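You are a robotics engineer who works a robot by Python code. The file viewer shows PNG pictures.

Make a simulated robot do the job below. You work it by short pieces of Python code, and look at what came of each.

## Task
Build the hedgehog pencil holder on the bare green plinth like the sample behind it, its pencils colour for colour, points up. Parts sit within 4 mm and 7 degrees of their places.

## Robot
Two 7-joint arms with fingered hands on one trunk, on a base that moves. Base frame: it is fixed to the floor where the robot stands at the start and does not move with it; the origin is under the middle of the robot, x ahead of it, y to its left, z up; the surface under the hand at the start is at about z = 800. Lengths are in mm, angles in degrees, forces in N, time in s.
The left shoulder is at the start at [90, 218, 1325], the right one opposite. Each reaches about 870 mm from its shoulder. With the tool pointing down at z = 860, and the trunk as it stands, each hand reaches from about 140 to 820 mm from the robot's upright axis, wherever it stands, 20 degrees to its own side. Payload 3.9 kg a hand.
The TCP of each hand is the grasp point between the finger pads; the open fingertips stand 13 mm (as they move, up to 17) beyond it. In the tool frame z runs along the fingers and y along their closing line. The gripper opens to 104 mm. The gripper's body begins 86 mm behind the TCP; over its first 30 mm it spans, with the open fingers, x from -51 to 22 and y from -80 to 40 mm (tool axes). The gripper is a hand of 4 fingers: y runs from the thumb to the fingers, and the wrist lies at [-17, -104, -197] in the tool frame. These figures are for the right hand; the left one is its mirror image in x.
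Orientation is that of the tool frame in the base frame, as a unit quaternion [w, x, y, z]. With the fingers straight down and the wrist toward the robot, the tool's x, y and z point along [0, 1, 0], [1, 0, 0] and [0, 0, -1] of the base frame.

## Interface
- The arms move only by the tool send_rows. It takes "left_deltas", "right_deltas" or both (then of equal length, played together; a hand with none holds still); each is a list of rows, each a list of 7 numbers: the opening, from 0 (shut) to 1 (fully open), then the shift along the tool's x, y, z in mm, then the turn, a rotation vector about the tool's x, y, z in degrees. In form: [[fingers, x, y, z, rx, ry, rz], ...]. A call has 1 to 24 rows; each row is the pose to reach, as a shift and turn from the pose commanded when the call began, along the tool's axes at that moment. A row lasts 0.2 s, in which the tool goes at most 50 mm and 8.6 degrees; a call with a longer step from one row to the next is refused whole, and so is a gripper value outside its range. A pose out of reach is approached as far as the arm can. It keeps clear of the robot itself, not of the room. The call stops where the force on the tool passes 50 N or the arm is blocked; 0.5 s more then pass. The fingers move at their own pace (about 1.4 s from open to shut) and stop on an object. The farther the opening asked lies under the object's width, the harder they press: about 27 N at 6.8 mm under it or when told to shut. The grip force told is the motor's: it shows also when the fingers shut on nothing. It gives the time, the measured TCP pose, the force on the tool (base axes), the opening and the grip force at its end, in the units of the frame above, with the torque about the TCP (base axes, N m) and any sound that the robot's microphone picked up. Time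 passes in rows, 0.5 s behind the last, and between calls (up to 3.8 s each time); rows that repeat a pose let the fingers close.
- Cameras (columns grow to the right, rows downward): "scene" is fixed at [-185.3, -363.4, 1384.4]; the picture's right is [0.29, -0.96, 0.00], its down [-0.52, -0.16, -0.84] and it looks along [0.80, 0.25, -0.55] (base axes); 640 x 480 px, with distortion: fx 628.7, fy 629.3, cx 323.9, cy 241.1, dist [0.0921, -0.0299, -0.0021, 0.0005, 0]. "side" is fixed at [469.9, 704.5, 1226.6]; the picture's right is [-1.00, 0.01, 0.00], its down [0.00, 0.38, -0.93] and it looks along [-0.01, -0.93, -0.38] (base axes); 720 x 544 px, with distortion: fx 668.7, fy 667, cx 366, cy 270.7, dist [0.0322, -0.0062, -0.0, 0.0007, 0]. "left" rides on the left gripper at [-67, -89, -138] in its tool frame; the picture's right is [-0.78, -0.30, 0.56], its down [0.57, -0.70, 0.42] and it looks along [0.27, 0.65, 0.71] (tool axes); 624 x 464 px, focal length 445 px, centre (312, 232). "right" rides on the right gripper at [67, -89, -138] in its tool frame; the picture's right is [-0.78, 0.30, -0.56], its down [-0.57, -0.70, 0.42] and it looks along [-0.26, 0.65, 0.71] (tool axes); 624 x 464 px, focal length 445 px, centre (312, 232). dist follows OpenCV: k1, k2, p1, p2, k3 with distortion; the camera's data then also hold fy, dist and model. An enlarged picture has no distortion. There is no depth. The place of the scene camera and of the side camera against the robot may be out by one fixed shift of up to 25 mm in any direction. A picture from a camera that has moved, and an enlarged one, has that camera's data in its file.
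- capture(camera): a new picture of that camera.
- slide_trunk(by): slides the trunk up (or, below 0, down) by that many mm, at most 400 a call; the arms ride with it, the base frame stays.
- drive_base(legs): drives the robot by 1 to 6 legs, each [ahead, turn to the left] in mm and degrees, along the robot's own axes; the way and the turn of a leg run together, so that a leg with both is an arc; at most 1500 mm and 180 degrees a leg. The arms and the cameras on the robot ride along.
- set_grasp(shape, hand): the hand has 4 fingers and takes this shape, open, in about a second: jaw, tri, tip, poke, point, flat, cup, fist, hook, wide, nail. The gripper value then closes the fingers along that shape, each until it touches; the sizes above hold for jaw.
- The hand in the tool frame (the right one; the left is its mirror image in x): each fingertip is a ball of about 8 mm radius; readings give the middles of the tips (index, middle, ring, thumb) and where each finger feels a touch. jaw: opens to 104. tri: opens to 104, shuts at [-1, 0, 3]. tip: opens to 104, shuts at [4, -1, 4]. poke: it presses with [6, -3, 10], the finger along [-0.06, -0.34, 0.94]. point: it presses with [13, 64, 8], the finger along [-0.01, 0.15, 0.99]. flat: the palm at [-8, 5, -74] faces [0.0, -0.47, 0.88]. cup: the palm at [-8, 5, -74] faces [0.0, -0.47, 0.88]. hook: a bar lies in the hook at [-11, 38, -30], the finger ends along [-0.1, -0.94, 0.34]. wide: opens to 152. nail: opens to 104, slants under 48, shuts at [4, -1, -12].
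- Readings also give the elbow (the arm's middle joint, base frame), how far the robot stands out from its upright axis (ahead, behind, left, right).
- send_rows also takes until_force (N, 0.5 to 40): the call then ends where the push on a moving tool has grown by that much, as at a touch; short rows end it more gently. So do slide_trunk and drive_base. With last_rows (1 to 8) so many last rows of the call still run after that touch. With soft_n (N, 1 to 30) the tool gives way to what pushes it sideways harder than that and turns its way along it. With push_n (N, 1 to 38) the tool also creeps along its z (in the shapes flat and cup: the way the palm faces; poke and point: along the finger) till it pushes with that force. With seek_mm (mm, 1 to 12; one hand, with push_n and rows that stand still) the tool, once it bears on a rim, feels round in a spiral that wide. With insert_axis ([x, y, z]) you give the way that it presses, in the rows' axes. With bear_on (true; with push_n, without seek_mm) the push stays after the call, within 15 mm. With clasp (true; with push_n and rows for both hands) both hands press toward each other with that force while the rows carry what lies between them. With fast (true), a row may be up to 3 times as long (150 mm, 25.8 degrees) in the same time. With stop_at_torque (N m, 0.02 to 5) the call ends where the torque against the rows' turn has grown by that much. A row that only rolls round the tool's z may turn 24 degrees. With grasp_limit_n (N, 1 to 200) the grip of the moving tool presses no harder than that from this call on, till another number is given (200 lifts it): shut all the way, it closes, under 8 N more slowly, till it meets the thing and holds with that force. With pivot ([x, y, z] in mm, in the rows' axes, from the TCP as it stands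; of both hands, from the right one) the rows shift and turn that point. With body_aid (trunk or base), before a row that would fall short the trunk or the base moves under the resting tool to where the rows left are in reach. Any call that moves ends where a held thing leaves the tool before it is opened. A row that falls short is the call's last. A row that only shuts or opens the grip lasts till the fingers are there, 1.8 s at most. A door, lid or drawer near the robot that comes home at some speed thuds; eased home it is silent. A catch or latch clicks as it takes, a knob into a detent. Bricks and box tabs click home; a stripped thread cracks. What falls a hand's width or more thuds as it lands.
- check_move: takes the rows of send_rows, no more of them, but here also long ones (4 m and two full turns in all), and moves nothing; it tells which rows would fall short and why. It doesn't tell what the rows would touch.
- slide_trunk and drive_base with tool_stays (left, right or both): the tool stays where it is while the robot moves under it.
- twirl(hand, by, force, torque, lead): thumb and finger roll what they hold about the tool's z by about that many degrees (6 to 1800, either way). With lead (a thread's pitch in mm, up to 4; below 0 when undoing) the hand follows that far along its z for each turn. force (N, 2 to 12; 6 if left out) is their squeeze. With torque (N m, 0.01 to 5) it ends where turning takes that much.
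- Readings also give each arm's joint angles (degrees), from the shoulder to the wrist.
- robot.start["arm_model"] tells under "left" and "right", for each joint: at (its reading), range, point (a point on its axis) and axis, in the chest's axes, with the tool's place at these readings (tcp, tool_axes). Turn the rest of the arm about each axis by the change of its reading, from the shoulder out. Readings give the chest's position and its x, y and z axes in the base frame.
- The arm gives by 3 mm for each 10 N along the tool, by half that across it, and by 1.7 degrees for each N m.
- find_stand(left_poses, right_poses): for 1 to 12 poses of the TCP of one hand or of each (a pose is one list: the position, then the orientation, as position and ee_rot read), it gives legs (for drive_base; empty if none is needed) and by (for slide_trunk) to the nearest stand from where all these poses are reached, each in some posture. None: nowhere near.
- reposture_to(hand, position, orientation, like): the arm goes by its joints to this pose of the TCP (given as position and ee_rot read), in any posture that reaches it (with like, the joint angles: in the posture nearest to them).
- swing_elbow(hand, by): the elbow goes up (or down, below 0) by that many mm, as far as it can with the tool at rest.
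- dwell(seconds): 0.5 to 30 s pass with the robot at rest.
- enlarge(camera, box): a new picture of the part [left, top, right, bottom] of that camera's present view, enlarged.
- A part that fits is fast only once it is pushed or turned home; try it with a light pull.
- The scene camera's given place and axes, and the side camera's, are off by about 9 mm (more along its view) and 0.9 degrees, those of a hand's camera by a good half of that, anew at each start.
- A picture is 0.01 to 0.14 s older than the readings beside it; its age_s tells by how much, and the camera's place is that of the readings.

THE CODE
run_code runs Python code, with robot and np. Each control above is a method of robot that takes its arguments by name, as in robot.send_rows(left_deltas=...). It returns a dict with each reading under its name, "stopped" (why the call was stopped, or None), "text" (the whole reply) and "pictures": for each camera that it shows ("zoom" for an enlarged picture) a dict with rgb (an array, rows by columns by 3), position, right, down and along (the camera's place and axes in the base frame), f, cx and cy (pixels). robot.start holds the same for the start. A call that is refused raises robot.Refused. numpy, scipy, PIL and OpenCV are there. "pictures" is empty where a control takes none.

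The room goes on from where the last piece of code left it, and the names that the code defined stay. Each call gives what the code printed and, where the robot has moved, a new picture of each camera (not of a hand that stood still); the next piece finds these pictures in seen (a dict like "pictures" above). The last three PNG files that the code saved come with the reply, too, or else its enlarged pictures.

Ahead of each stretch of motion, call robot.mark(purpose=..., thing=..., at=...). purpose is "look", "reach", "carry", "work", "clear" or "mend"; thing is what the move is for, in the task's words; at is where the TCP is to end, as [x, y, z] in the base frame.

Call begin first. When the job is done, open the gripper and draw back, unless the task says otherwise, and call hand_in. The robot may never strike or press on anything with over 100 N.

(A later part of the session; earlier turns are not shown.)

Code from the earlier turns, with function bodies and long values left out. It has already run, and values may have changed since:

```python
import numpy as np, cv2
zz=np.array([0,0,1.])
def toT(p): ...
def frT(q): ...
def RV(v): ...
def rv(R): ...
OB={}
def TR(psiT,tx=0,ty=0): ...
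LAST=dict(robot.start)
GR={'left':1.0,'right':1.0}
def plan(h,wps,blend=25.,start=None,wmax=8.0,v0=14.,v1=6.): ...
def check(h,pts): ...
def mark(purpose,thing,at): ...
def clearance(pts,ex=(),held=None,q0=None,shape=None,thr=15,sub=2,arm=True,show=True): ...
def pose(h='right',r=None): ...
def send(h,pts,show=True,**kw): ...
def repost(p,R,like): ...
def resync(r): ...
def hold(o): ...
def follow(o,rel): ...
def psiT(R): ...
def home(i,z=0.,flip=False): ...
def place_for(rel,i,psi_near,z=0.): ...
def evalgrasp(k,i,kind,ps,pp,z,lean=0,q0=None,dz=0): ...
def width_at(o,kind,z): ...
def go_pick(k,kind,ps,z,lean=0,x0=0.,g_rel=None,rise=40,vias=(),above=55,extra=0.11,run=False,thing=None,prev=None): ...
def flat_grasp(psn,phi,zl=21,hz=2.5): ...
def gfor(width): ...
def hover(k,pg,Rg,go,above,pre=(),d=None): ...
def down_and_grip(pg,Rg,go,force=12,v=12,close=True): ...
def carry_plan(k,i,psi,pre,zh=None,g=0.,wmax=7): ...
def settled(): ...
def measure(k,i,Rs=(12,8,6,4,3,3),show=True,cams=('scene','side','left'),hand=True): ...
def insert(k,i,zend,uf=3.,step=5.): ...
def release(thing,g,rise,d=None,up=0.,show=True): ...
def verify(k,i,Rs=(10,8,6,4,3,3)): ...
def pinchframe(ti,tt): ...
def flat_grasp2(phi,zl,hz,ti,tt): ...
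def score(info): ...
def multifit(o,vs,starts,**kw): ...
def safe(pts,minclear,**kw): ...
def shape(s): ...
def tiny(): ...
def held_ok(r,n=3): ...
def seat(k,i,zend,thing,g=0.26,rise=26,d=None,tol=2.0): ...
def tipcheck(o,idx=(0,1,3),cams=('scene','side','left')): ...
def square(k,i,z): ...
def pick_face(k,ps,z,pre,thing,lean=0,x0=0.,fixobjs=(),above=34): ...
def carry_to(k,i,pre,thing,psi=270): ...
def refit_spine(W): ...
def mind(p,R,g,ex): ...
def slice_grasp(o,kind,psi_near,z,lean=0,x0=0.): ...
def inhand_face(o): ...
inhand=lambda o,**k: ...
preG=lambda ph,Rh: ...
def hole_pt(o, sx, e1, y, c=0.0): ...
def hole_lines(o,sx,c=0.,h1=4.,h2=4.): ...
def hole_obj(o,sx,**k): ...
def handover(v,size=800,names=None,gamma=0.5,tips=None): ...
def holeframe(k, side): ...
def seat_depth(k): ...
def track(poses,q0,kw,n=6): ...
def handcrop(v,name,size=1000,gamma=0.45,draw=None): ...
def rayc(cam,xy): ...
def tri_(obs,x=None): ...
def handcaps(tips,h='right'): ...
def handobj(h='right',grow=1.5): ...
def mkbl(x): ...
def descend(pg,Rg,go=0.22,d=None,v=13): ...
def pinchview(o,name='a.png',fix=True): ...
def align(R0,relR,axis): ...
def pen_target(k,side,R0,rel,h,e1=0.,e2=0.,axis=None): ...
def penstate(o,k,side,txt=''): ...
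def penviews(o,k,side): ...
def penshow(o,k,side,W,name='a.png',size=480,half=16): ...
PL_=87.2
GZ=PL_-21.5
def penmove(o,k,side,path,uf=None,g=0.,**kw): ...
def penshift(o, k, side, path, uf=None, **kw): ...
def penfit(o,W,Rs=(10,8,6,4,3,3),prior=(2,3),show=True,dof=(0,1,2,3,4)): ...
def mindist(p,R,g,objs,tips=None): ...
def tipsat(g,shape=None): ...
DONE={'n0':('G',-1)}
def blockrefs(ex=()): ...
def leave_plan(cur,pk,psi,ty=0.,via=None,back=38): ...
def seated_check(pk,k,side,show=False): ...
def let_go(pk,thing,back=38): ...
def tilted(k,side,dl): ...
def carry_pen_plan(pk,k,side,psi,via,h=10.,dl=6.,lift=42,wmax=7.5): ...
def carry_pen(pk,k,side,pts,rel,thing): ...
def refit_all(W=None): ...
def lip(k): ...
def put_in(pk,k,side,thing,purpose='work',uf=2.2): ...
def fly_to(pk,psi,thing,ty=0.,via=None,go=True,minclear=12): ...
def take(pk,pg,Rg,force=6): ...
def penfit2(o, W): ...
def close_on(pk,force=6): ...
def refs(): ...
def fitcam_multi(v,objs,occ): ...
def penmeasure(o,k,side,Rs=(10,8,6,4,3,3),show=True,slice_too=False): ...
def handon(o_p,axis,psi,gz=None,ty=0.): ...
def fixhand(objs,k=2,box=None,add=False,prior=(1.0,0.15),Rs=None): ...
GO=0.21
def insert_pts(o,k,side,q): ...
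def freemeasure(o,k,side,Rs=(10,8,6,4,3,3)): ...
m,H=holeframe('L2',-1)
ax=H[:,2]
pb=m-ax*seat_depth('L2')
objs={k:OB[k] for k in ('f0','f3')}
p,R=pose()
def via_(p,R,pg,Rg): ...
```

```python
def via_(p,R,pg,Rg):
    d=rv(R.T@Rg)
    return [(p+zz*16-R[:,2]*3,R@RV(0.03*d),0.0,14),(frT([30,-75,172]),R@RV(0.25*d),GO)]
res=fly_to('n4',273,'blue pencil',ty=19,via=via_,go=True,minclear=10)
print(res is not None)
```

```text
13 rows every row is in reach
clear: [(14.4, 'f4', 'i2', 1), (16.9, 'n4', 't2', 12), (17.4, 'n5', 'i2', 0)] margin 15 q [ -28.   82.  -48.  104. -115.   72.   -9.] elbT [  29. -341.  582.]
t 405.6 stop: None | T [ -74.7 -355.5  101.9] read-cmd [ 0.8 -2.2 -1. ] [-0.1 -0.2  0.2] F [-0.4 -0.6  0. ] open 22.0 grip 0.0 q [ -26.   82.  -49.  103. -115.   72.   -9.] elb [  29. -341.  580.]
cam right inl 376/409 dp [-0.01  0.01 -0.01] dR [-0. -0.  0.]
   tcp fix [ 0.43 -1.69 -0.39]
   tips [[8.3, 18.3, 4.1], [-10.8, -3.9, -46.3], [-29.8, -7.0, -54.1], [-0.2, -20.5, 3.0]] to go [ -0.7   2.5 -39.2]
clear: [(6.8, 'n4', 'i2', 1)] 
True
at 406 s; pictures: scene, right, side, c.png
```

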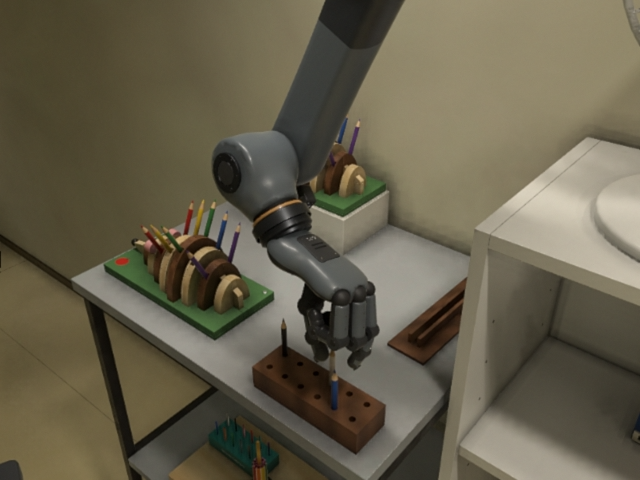

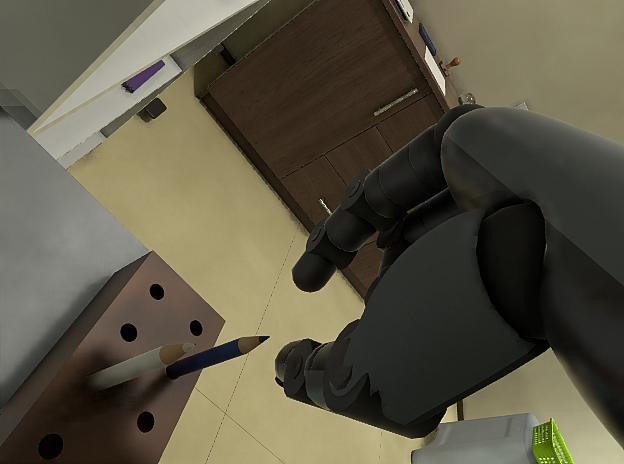

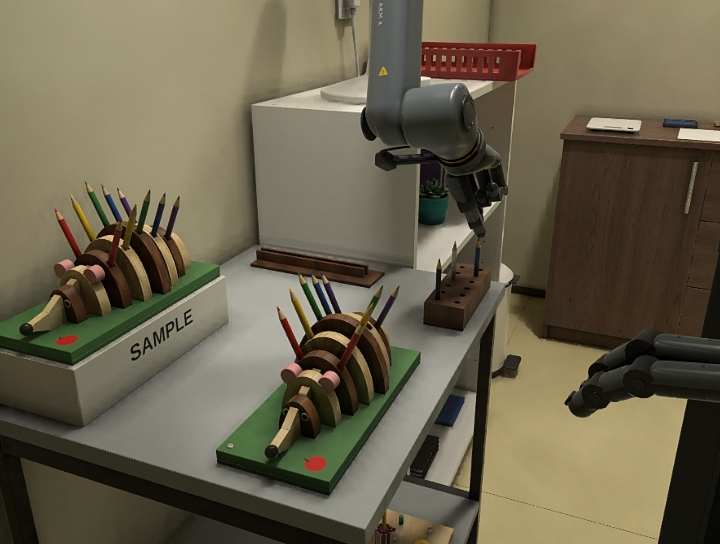

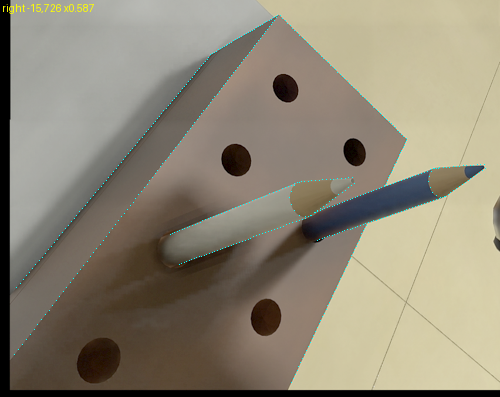

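```python
ok=take('n4',*res); print(ok)
if ok:
    pts,rel=carry_pen_plan('n4','L2',-1,165,[([-84,-270,82],248,0,45),([-80,-160,92],205,-6,45),([-66,-85,104],174,-12,28)],wmax=8.1)
```

```text
t 407.6 stop: None | T [ -75.  -354.6   62.3] read-cmd [0.2 0.5 0.4] [-0.4  0.   0.2] F [ 0.2 -0.2  0. ] open 22.0 grip 0.1 q [ -23.   75.  -51.   95. -118.   73.  -11.] elb [  19. -340.  543.]
cam right inl 383/425 dp [-0.    0.02 -0.02] dR [-0.01  0.    0.  ]
   tcp fix [-0.12  0.43  0.38]
   pencil in tool [ 4.1 -0.6  3.6]
t 408.9 stop: None | T [ -75.1 -354.2   62.7] read-cmd [ 0.7 -0.2  0.2] [-0.1 -0.   0. ] F [ 0.  -0.1  0.1] open 2.4 grip 6.5 q [ -23.   75.  -51.   95. -118.   73.  -11.] elb [  21. -340.  546.]
    right_touch : [[5.8, 1.6, 4.1], None, None, [2.4, -5.3, 2.6]]
   tips [[6.8, 5.8, 3.4], [-10.7, -4.1, -48.2], [-29.2, -6.9, -56.1], [-0.9, -11.9, 3.5]]
cam right inl 303/343 dp [ 0.    0.   -0.01] dR [-0.  0.  0.]
   tcp fix [ 0.27 -0.18  0.13]
   pen ['35/41', '24/34', '35/41'] in tool [ 3.6 -2.2  3.5] axis deg [16.5 -9.1] world [-0.6  1.8]
True
23 rows every row is in reach
clear: [(4.4, 'n1', 'HELD', 17), (9.1, 'L2', 'HELD', 20), (14.3, 'G', 'HELD', 20), (17.0, 'BL', 'HELD', 0), (17.6, 'n0', 't2', 20)] margin 22 q [-33.  84. -30. 109. -56.  25.  35.] elbT [  29. -345.  598.]
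   butt [[-72, -355, 4], [-72, -355, 20], [-72, -352, 35], [-74, -337, 45], [-78, -314, 58], [-82, -286, 73], [-84, -261, 83], [-83, -240, 85], [-82, -218, 87], [-81, -197, 88], [-80, -177, 90], [-80, -161, 92], [-78, -148, 94], [-75, -135, 96], [-73, -122, 98], [-71, -109, 100], [-68, -97, 102], [-66, -86, 103], [-58, -77, 99], [-48, -67, 93], [-38, -58, 88], [-31, -53, 80], [-28, -53, 72]]
   joint min [ -44.   77.  -50.   98. -117.   24.  -10.] max [-24.  91. -22. 115. -50.  73.  36.] step [3. 3. 3. 3. 9. 4. 4.]
at 409 s; pictures: scene, right, side, a.png
```

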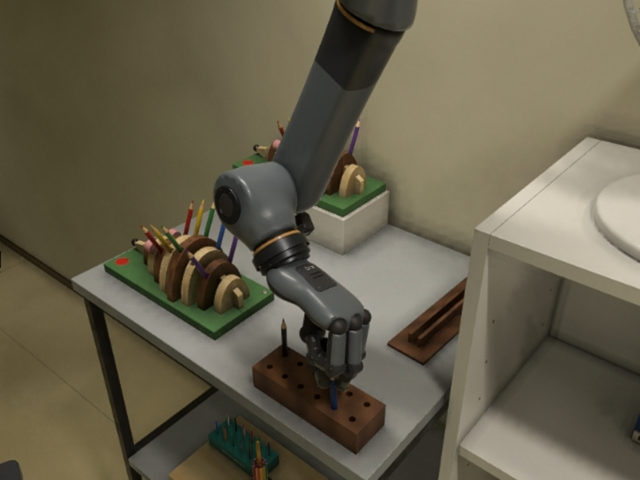

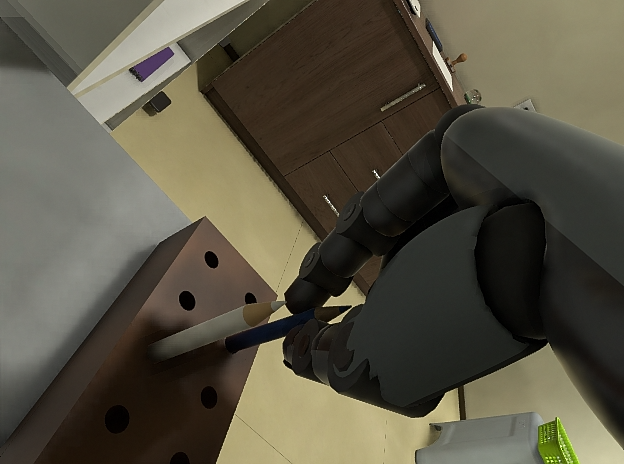

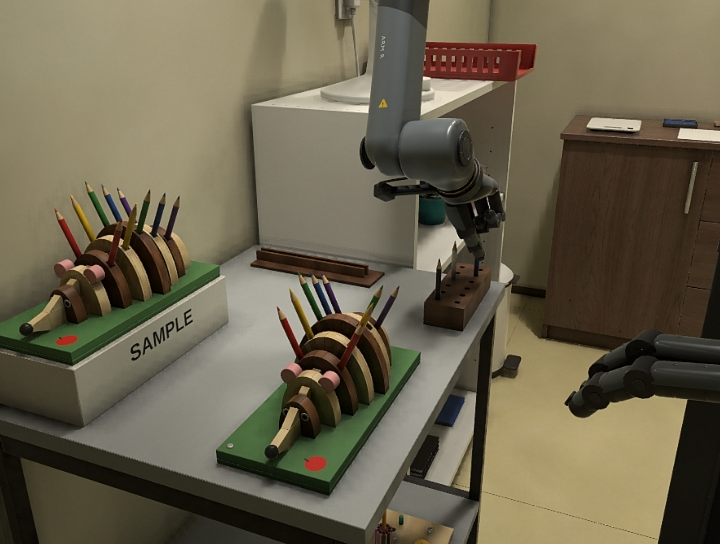

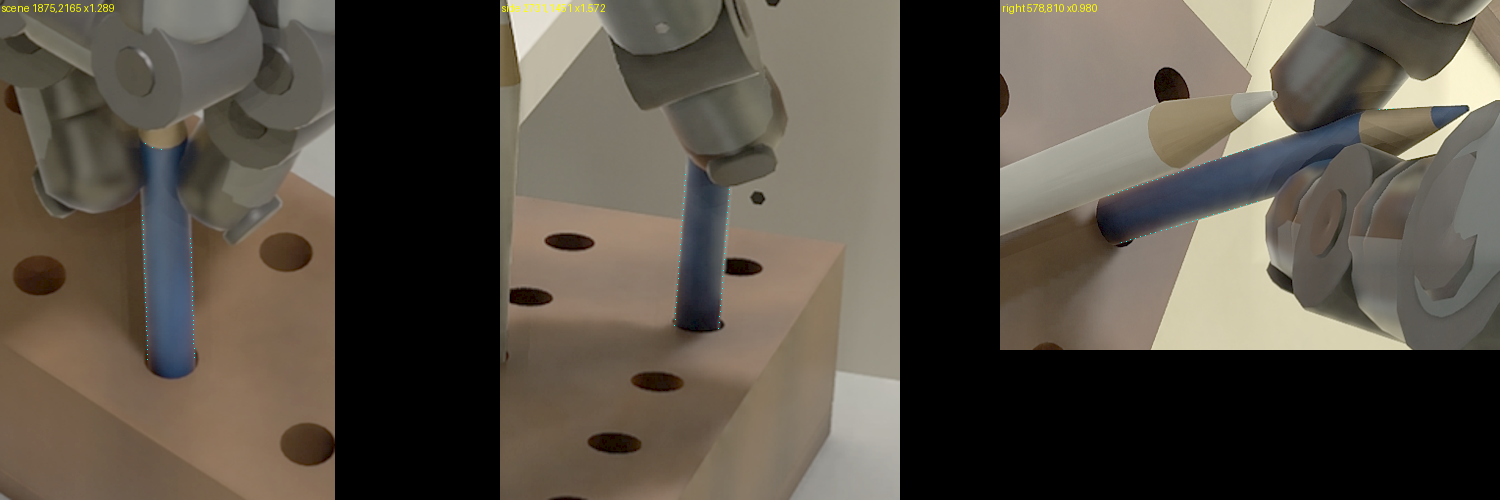

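```python
print(toT(OB['n1'].W([0,0,PL_])).round(1),toT(OB['n0'].W([0,0,PL_])).round(1))
pts,rel=carry_pen_plan('n4','L2',-1,165,[([-84,-270,80],246,0,45),([-84,-160,88],204,-6,45),([-74,-76,94],176,-12,30),([-52,-55,92],168,-15,22)],wmax=8.1)
```

```text
[-48.9 -77.2 108.5] [-48.7 -27.6 128.6]
22 rows every row is in reach
clear: [(9.1, 'L2', 'HELD', 19), (14.3, 'G', 'HELD', 19), (15.9, 'n1', 'HELD', 17), (16.9, 'BL', 'HELD', 0), (17.6, 'n0', 't2', 19)] margin 28 q [-35.  83. -28. 109. -58.  26.  37.] elbT [  26. -349.  594.]
   butt [[-72, -355, 4], [-72, -355, 20], [-72, -352, 35], [-74, -338, 44], [-77, -316, 55], [-81, -291, 69], [-84, -266, 80], [-84, -244, 82], [-84, -222, 83], [-84, -201, 85], [-84, -179, 87], [-84, -161, 88], [-82, -145, 89], [-80, -128, 90], [-78, -111, 91], [-76, -94, 93], [-74, -78, 94], [-65, -67, 93], [-54, -57, 92], [-41, -54, 88], [-31, -53, 80], [-28, -53, 72]]
   joint min [ -38.   77.  -50.   98. -117.   25.  -10.] max [-24.  90. -26. 113. -56.  73.  37.] step [1. 3. 3. 3. 9. 4. 4.]
at 409 s; pictures: scene, side
```

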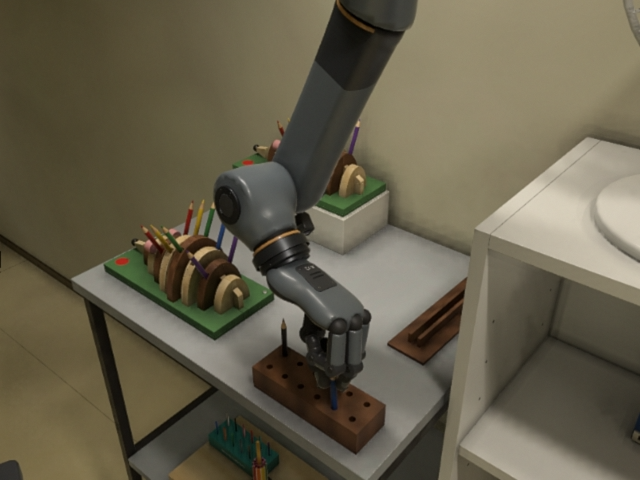

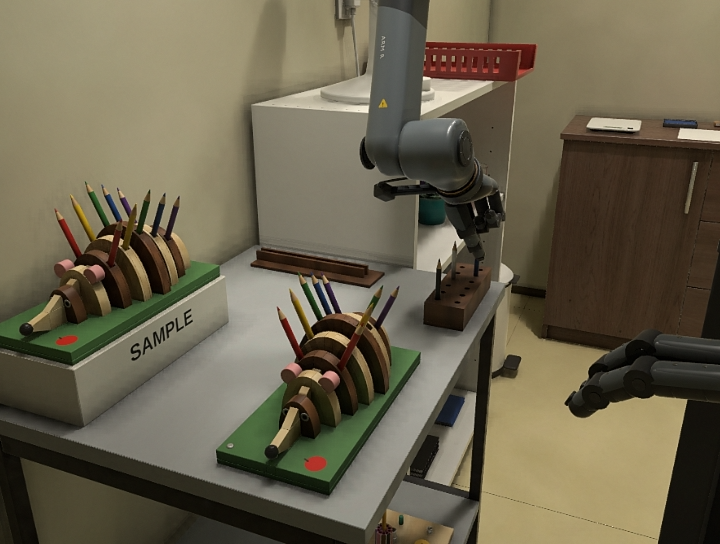

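```python
out=carry_pen('n4','L2',-1,pts,rel,'blue pencil')
```

```text
t 413.7 stop: None | T [-49.4 -50.6 138.9] read-cmd [ 2.7 -0.5  0.4] [ 0.3  0.4 -0.2] F [0.5 0.2 0.1] open 1.4 grip 5.5 q [-35.  81. -27. 108. -59.  28.  37.] elb [  24. -354.  590.]
    right_touch : [[4.3, 1.0, 3.8], None, None, [1.8, -4.8, 3.1]]
   tips [[6.8, 5.8, 3.4], [-10.9, -3.2, -57.8], [-30.0, -4.3, -64.3], [-0.6, -12.1, 3.3]]
cam right inl 851/1191 dp [ 0.02 -0.    0.02] dR [-0.    0.01 -0.  ]
   tcp fix [0.  0.2 0.5]
   hole moved [ 0.02 -0.04  0.05]
   pen ['70/91', '57/76', '80/107', '60/84'] in tool [ 3.5 -1.6  3.5] axis deg [ 16.6 -11.3] world [-19.3   0.3]
    butt in hole frame (out, side, up) [-1.63  0.24 10.18] tilt [-4.21 -0.5 ]
at 414 s; pictures: scene, right, side, a.png
```

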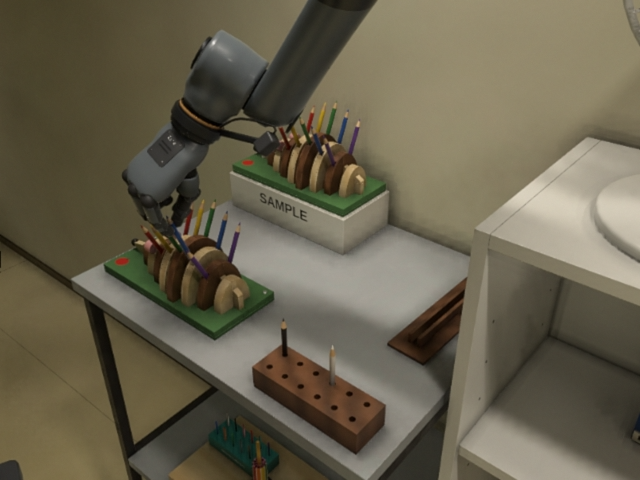

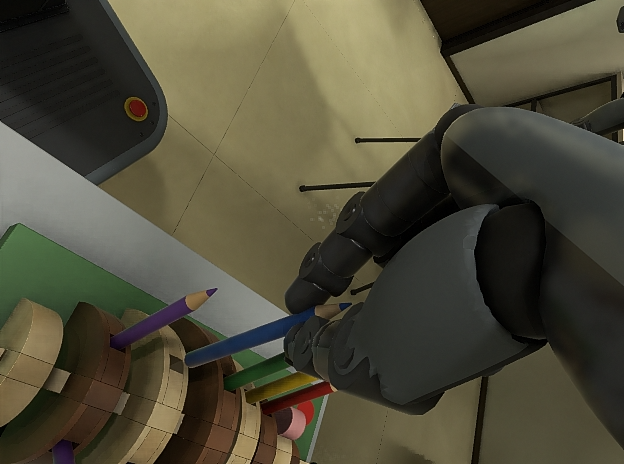

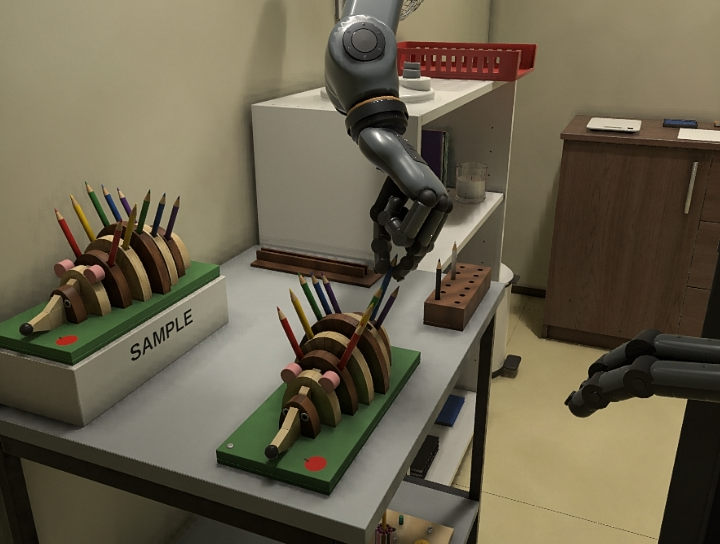

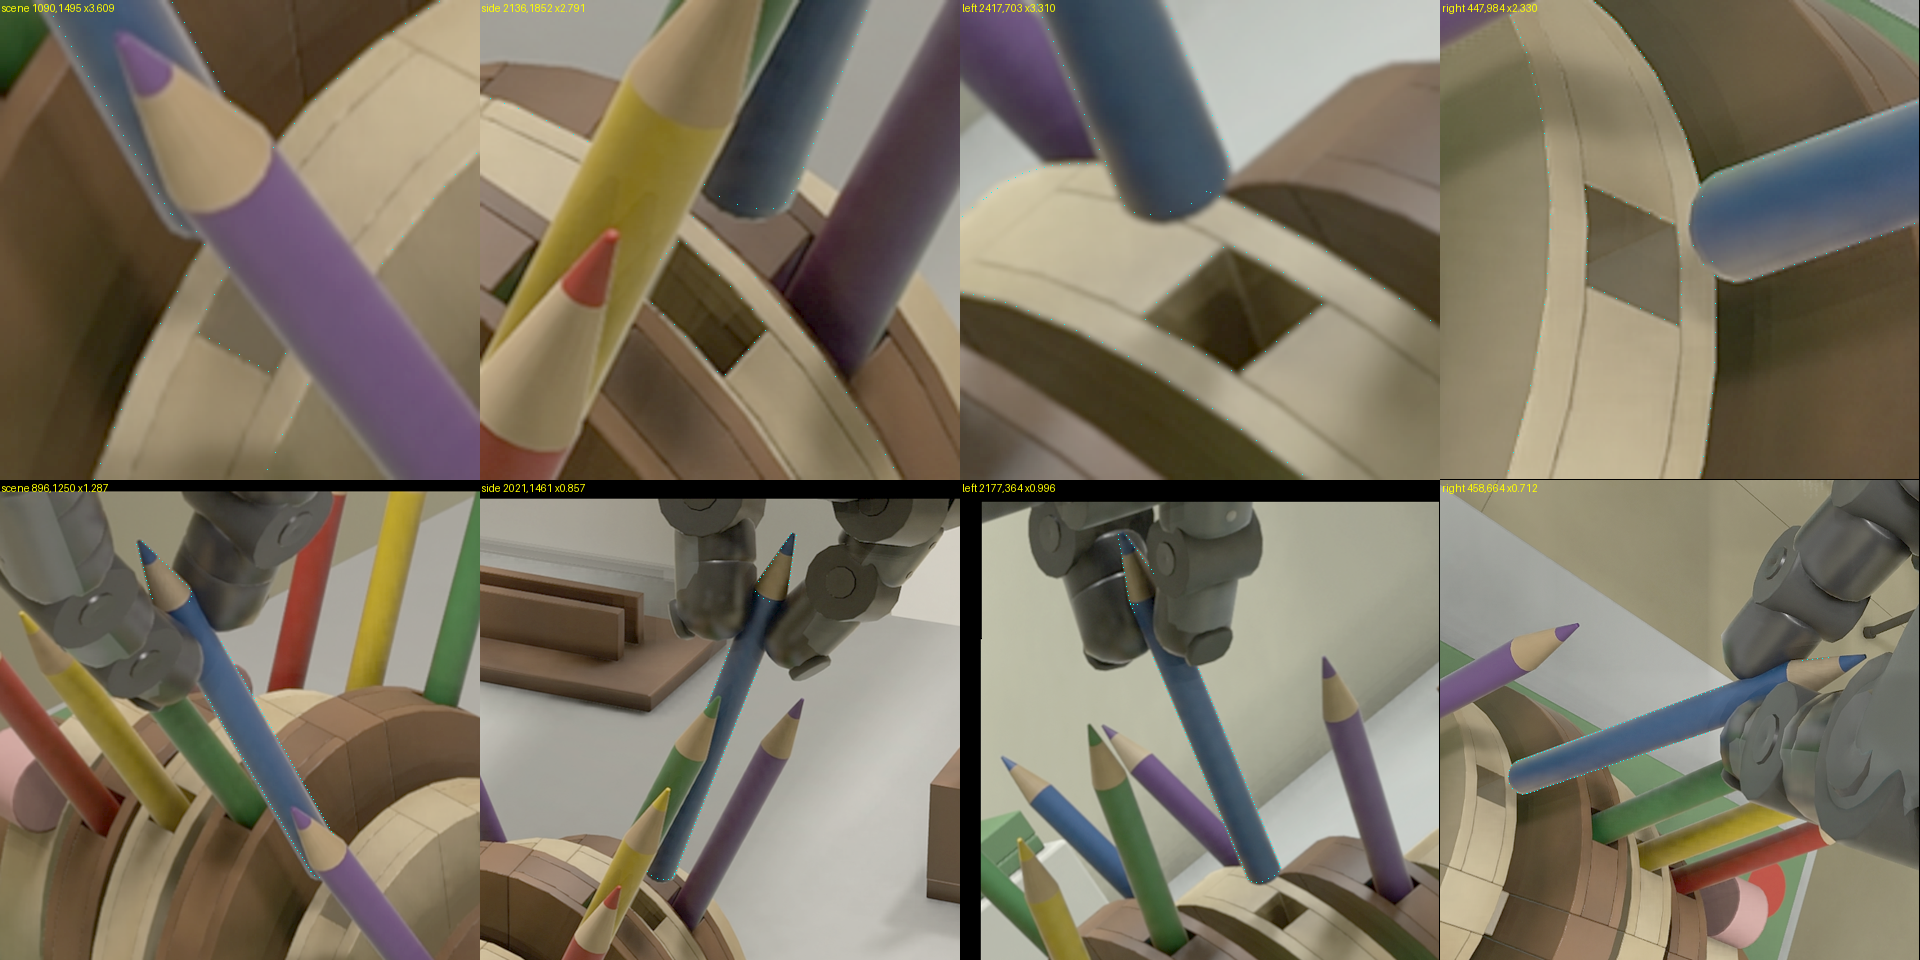

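```python
o=OB['n4']; hi,ho=lip('L2'); print(hi,ho)
mark('work','blue pencil',pen_target('L2',-1,pose()[1],hold(o),-seat_depth('L2'))[0])
r=penshift(o,'L2',-1,[(0.3,0,7.8),(0.4,0,hi+4.0),(0.4,0,hi+2.4)],uf=2.2)
W,q,a=penmeasure(o,'L2',-1,slice_too=True)
```

```text
1.0001613962489138 -1.3909148211650115
t 414.7 stop: None | T [-48.5 -50.1 132.5] read-cmd [1.  1.1 0.5] [ 0.1 -0.  -0. ] F [ 0.3 -0.6  0.6] open 1.4 grip 6.0 q [-34.  80. -28. 106. -60.  28.  37.] elb [  22. -353.  587.]
    right_touch : [[4.9, 0.3, 3.9], None, None, [2.2, -5.3, 3.2]]
cam right inl 824/1170 dp [ 0.01 -0.01  0.01] dR [-0.  0. -0.]
   tcp fix [ 0.3  0.7 -0.3]
   hole moved [-0.   -0.02 -0.01]
   pen ['48/84', '35/79', '79/106', '63/85'] in tool [ 3.6 -1.8  4.1] axis deg [ 16.5 -10.8] world [-18.9  -0. ]
    butt in hole frame (out, side, up) [ 0.7  -1.13  2.46] tilt [-4.63 -0.23]
at 415 s; pictures: scene, right, side, a.png
```

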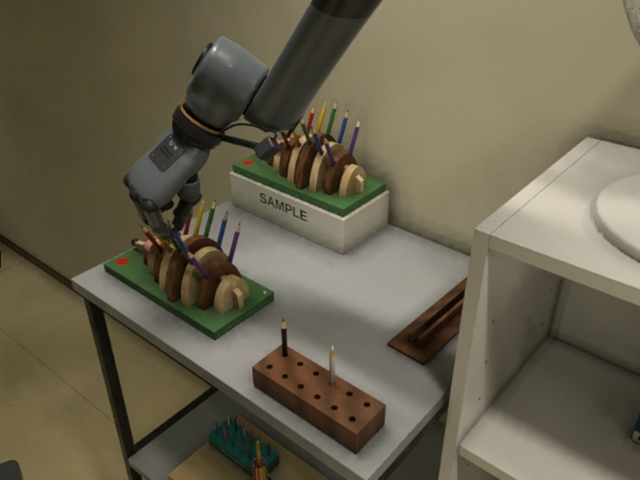

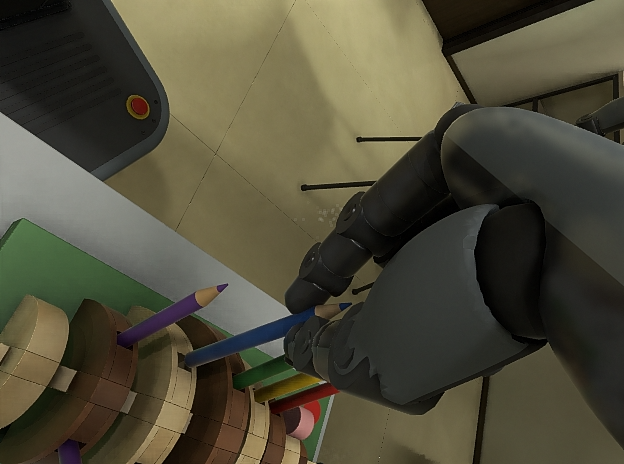

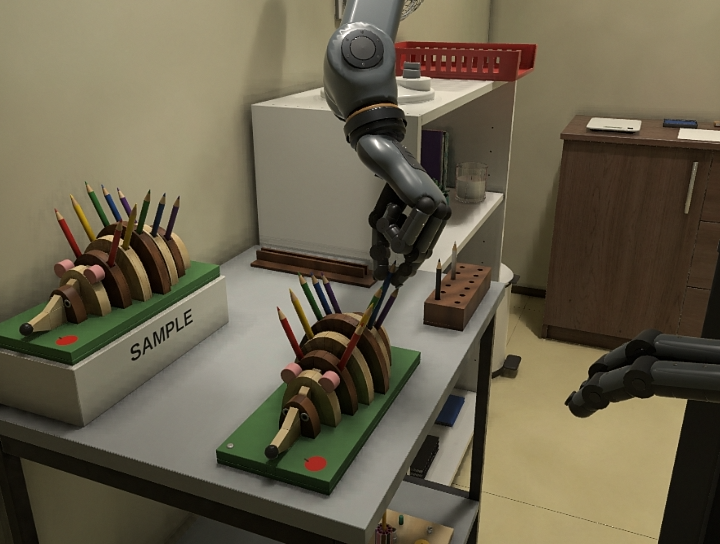

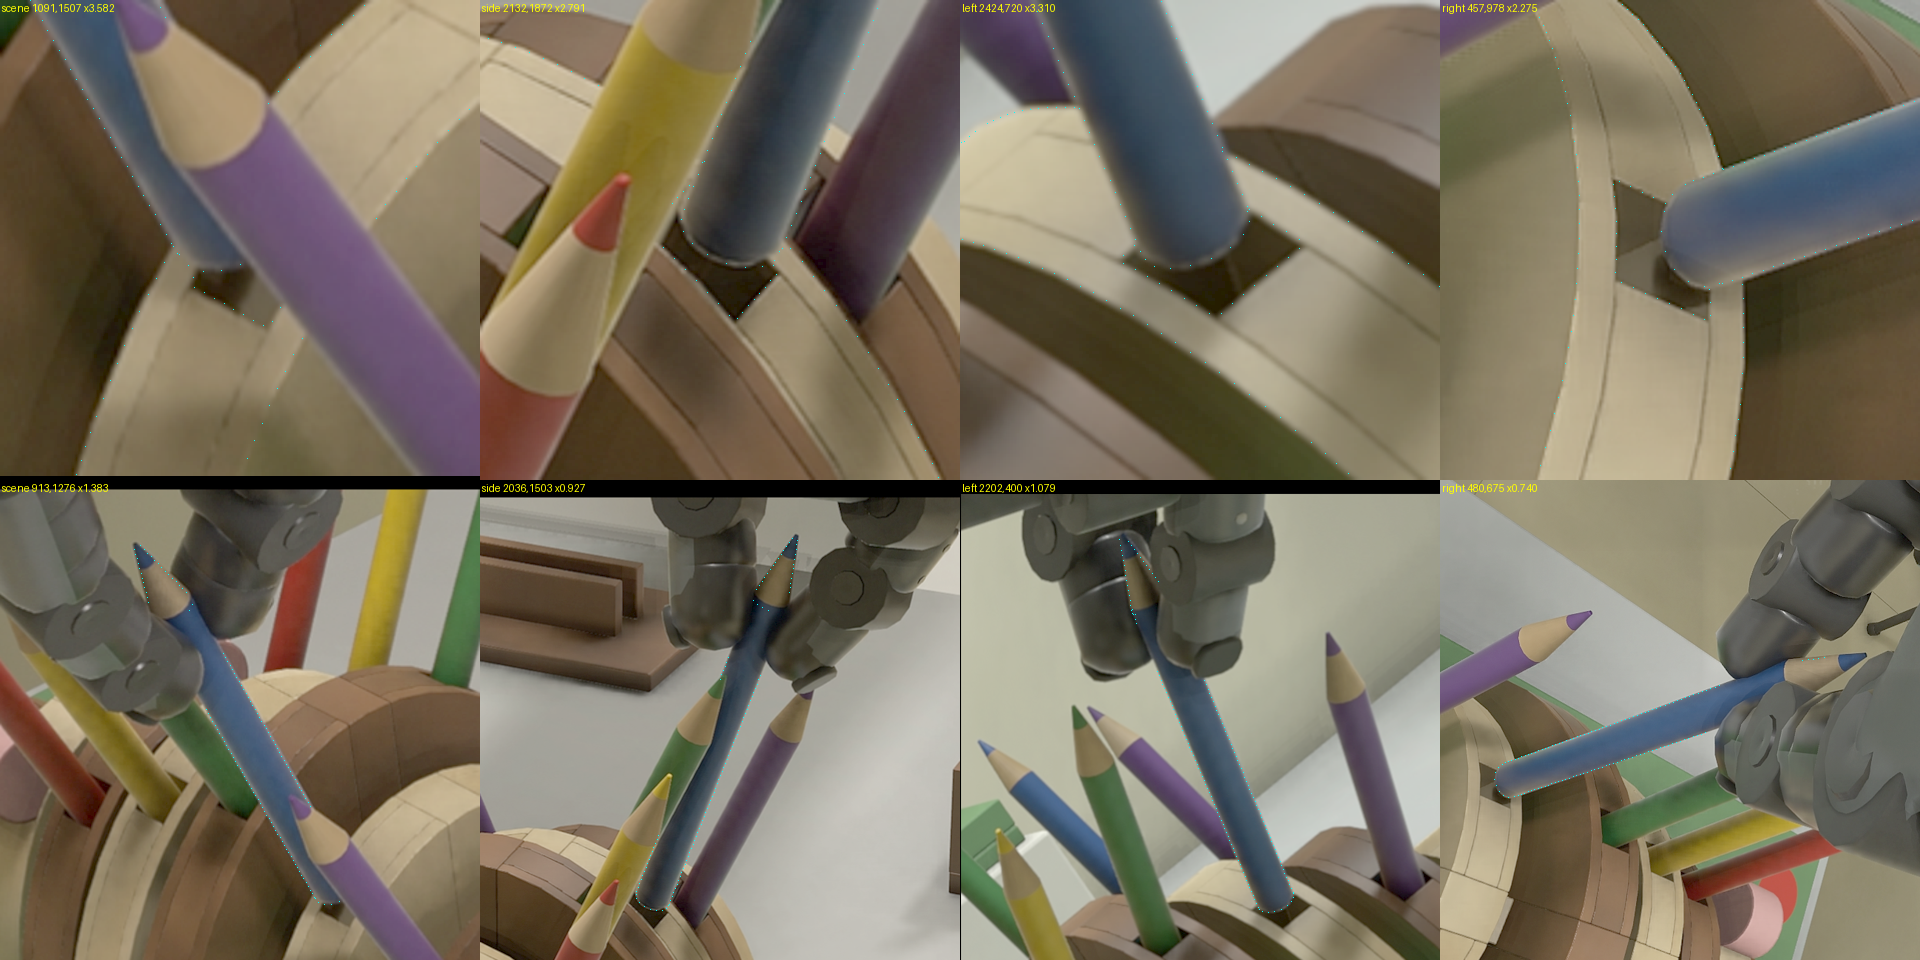

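```python
o=OB['n4']; o.p=o.p+o.R[:,2]*0.6
m,H=holeframe('L2',-1); q=H.T@(o.p-m); pts,rel=insert_pts(o,'L2',-1,q); p,R=pose()
head=[(m+H@np.array(x)-R@rel[0],R,0.) for x in [(0.45,-0.25,2.8),(0.35,0,2.1),(0.1,0,1.1),(-0.2,0,-0.2)]]
pts=head+pts[3:]
print([(H.T@(x+y@rel[0]-m)).round(1).tolist() for x,y,g in pts])
clearance([(x,y,GO) for x,y,g in pts[-3:]],ex=('n4',),thr=14,arm=False)
mark('work','blue pencil',pts[-1][0]); r=send('right',pts,until_force=2.2); follow(o,rel); penstate(o,'L2',-1,'expected')
W,q,a=penmeasure(o,'L2',-1,slice_too=True); print(seat_depth('L2'))
```

```text
[[0.4, -0.3, 2.8], [0.3, 0.0, 2.1], [0.1, -0.0, 1.1], [-0.2, -0.0, -0.2], [-0.2, -0.0, -1.4], [-0.1, 0.0, -2.7], [-0.0, -0.0, -4.2], [0.0, -0.0, -6.2], [-0.0, -0.0, -9.2], [0.0, 0.0, -13.1], [0.0, 0.0, -17.0], [0.0, 0.0, -20.9], [0.0, -0.0, -24.8], [0.0, -0.0, -26.2]]
clear: [(11.0, 'n0', 'r1', 2)] 
t 418.0 stop: None | T [-41.  -50.9 103.5] read-cmd [-0.4 -2.4 -1. ] [-0.1 -0.2 -0.1] F [-0.3 -1.2  0. ] open 1.4 grip 5.8 q [-29.  77. -34. 103. -66.  23.  39.] elb [  22. -348.  567.]
    right_touch : [[4.1, 0.4, 4.2], None, None, [2.7, -5.3, 2.9]]
   expected butt in hole frame (out, side, up) [  0.04   0.18 -26.21] tilt [ 0.01 -0.01]
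cam right inl 849/1192 dp [-0.01  0.    0.01] dR [-0. -0. -0.]
   tcp fix [ 0.  -0.2  0.8]
   hole moved [-0.04 -0.01 -0.05]
   pen ['31/47', '43/65', '44/57', '21/43'] in tool [ 3.4 -1.4  3.2] axis deg [ 16.1 -10.5] world [-23.1  -0.6]
    butt in hole frame (out, side, up) [ -0.05  -0.   -25.11] tilt [-0.13  0.3 ]
25.958614655188214
at 418 s; pictures: scene, right, side, a.png
```

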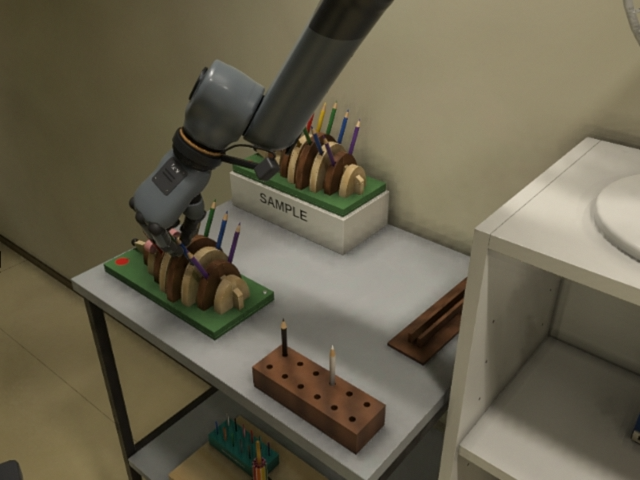

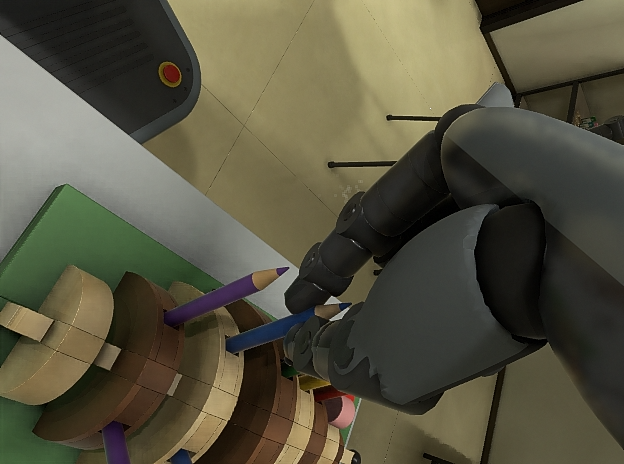

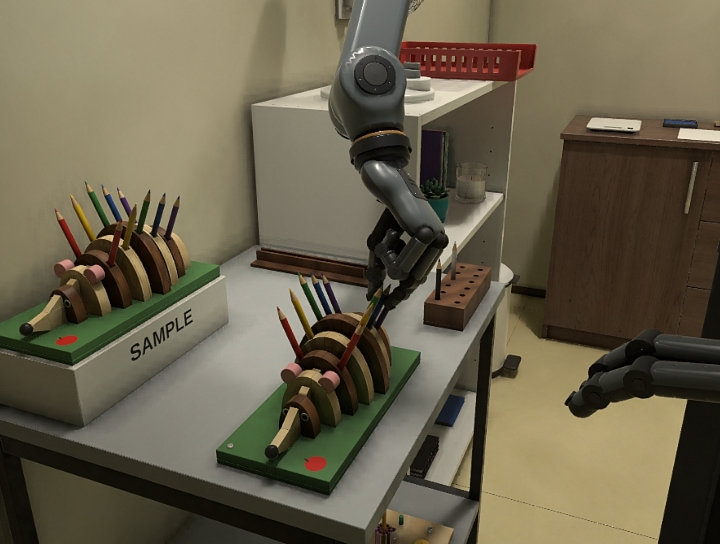

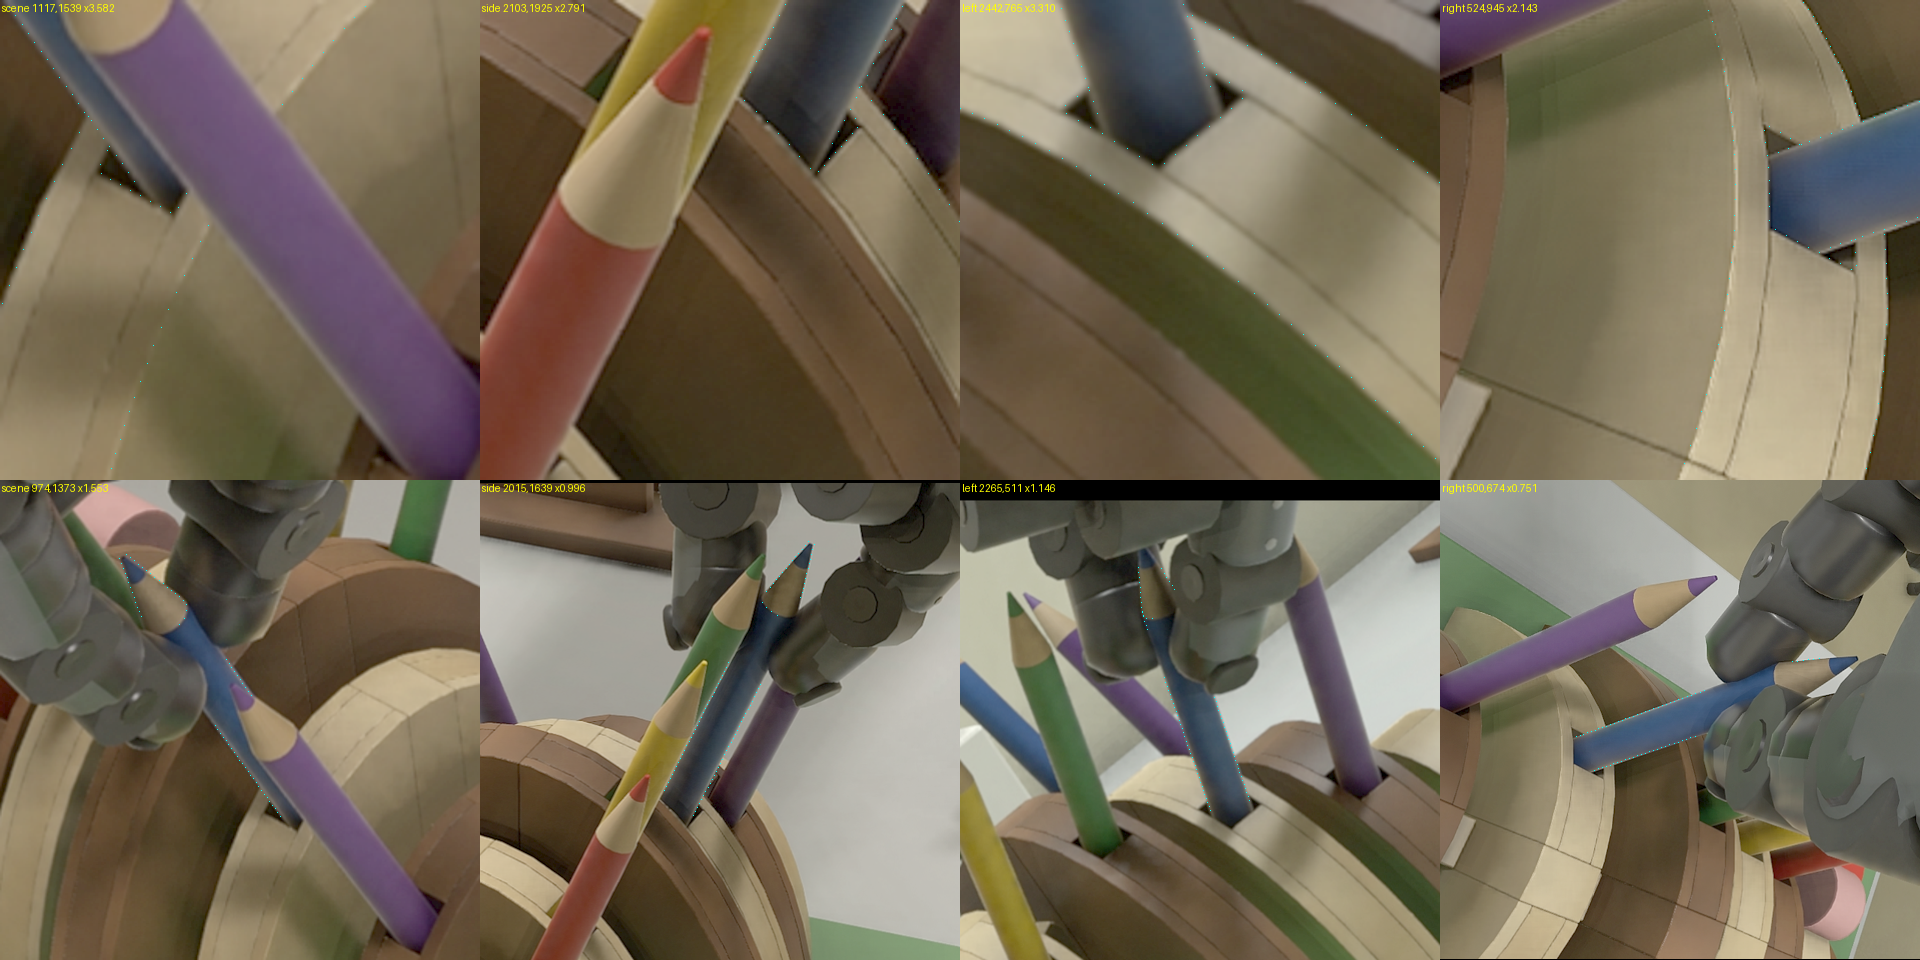

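```python
DONE['n4']=('L2',-1); p,R=pose(); a=holeframe('L2',-1)[1][:,2]
print('left T',toT(np.array(LAST['left_position'])).round(0))
g0=GR['right']; GR['right']=GO
pe=frT([-135,-85,235])
pts=[(p,R,GO)]+plan('right',[(p+a*48,R,GO,22),(p+a*75,R,GO+0.05,30),(pe,R@RV([0,0,-20]),1.0)],v0=8,start=(p,R),blend=15); GR['right']=g0
print(len(pts),check('right',pts)); print([(toT(x).round(0).tolist(),round(g,2)) for x,y,g in pts])
clearance(pts,thr=25)
```

```text
left T [-318.  201.  150.]
9 every row is in reach
[([-41.0, -51.0, 104.0], 0.21), ([-46.0, -51.0, 116.0], 0.21), ([-54.0, -51.0, 134.0], 0.21), ([-63.0, -51.0, 153.0], 0.22), ([-76.0, -54.0, 177.0], 0.32), ([-97.0, -65.0, 198.0], 0.56), ([-116.0, -75.0, 217.0], 0.78), ([-129.0, -82.0, 229.0], 0.93), ([-135.0, -85.0, 235.0], 1.0)]
clear: [(6.9, 'n4', 't2', 0), (11.7, 'n0', 'r1', 0), (16.1, 'n1', 'i2', 0)] margin 6 q [-31. 112. -29. 138. -94.  18.  79.] elbT [  52. -271.  721.]
at 418 s; pictures: scene, side
```

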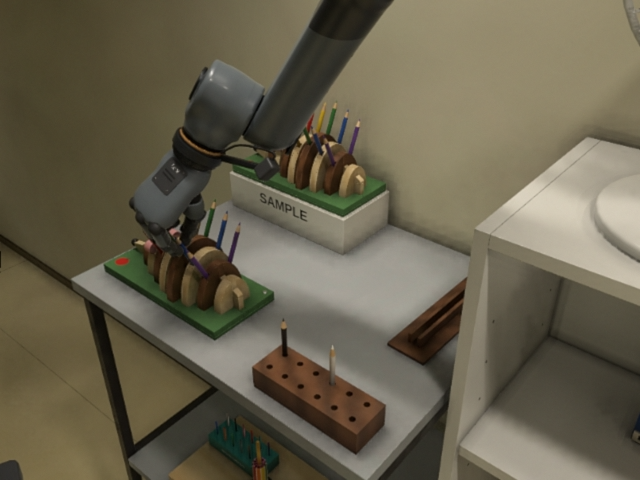

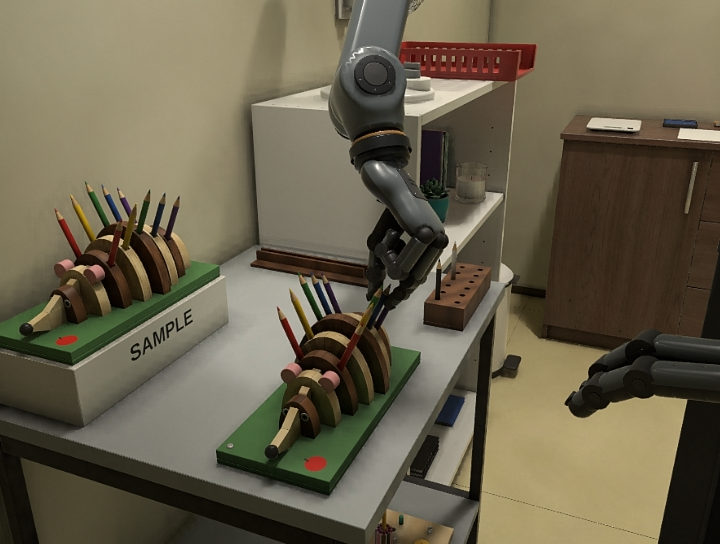

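```python
GR['right']=GO
pe=frT([-115,-110,205]); Re=RV(0.5*rv(TR(190)@R.T))@R
pts=[(p,R,GO)]+plan('right',[(p+a*48,R,GO,20),(p+a*68,R,GO+0.04,26),(pe,Re,1.0,24)],v0=8,start=(p,R),blend=15); GR['right']=g0
c=check('right',pts); print(len(pts),c); print([(toT(x).round(0).tolist(),round(g,2)) for x,y,g in pts])
import io,contextlib; buf=io.StringIO()
with contextlib.redirect_stdout(buf): clearance(pts,thr=25)
s=buf.getvalue(); print(s); near=eval(s[s.index('['):s.index(']')+1])
if c.startswith('every') and all(d[0]>10 for d in near if d[1]!='n4'):
    mark('clear','blue pencil',pe); r=send('right',pts); print(seated_check('n4','L2',-1,show=True))
```

```text
9 every row is in reach
[([-41.0, -51.0, 104.0], 0.21), ([-46.0, -51.0, 116.0], 0.21), ([-54.0, -51.0, 133.0], 0.21), ([-62.0, -51.0, 151.0], 0.22), ([-73.0, -57.0, 170.0], 0.32), ([-85.0, -73.0, 180.0], 0.52), ([-98.0, -88.0, 191.0], 0.72), ([-109.0, -103.0, 200.0], 0.9), ([-115.0, -110.0, 205.0], 1.0)]
clear: [(6.9, 'n4', 't2', 0), (11.7, 'n0', 'r1', 0), (16.1, 'n1', 'i2', 0)] margin 15 q [-51. 106. -19. 127. -54.  22.  41.] elbT [  47. -301.  698.]

t 421.3 stop: None | T [-115.1 -110.2  204.9] read-cmd [-0.4 -0.8 -0.6] [ 0.  -0.1 -0. ] F [ 0.1 -0.3  0.4] open 81.5 grip 0.1 q [-54. 106. -16. 127. -54.  22.  41.] elb [  48. -305.  700.]
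   n4 ['53/75', '79/92', '72/93'] depth wanted 26.0: butt in hole frame (out, side, up) [  0.54  -0.09 -26.21] tilt [-0.01  0.49]
True
at 429 s; pictures: scene, right, side, b.png
```

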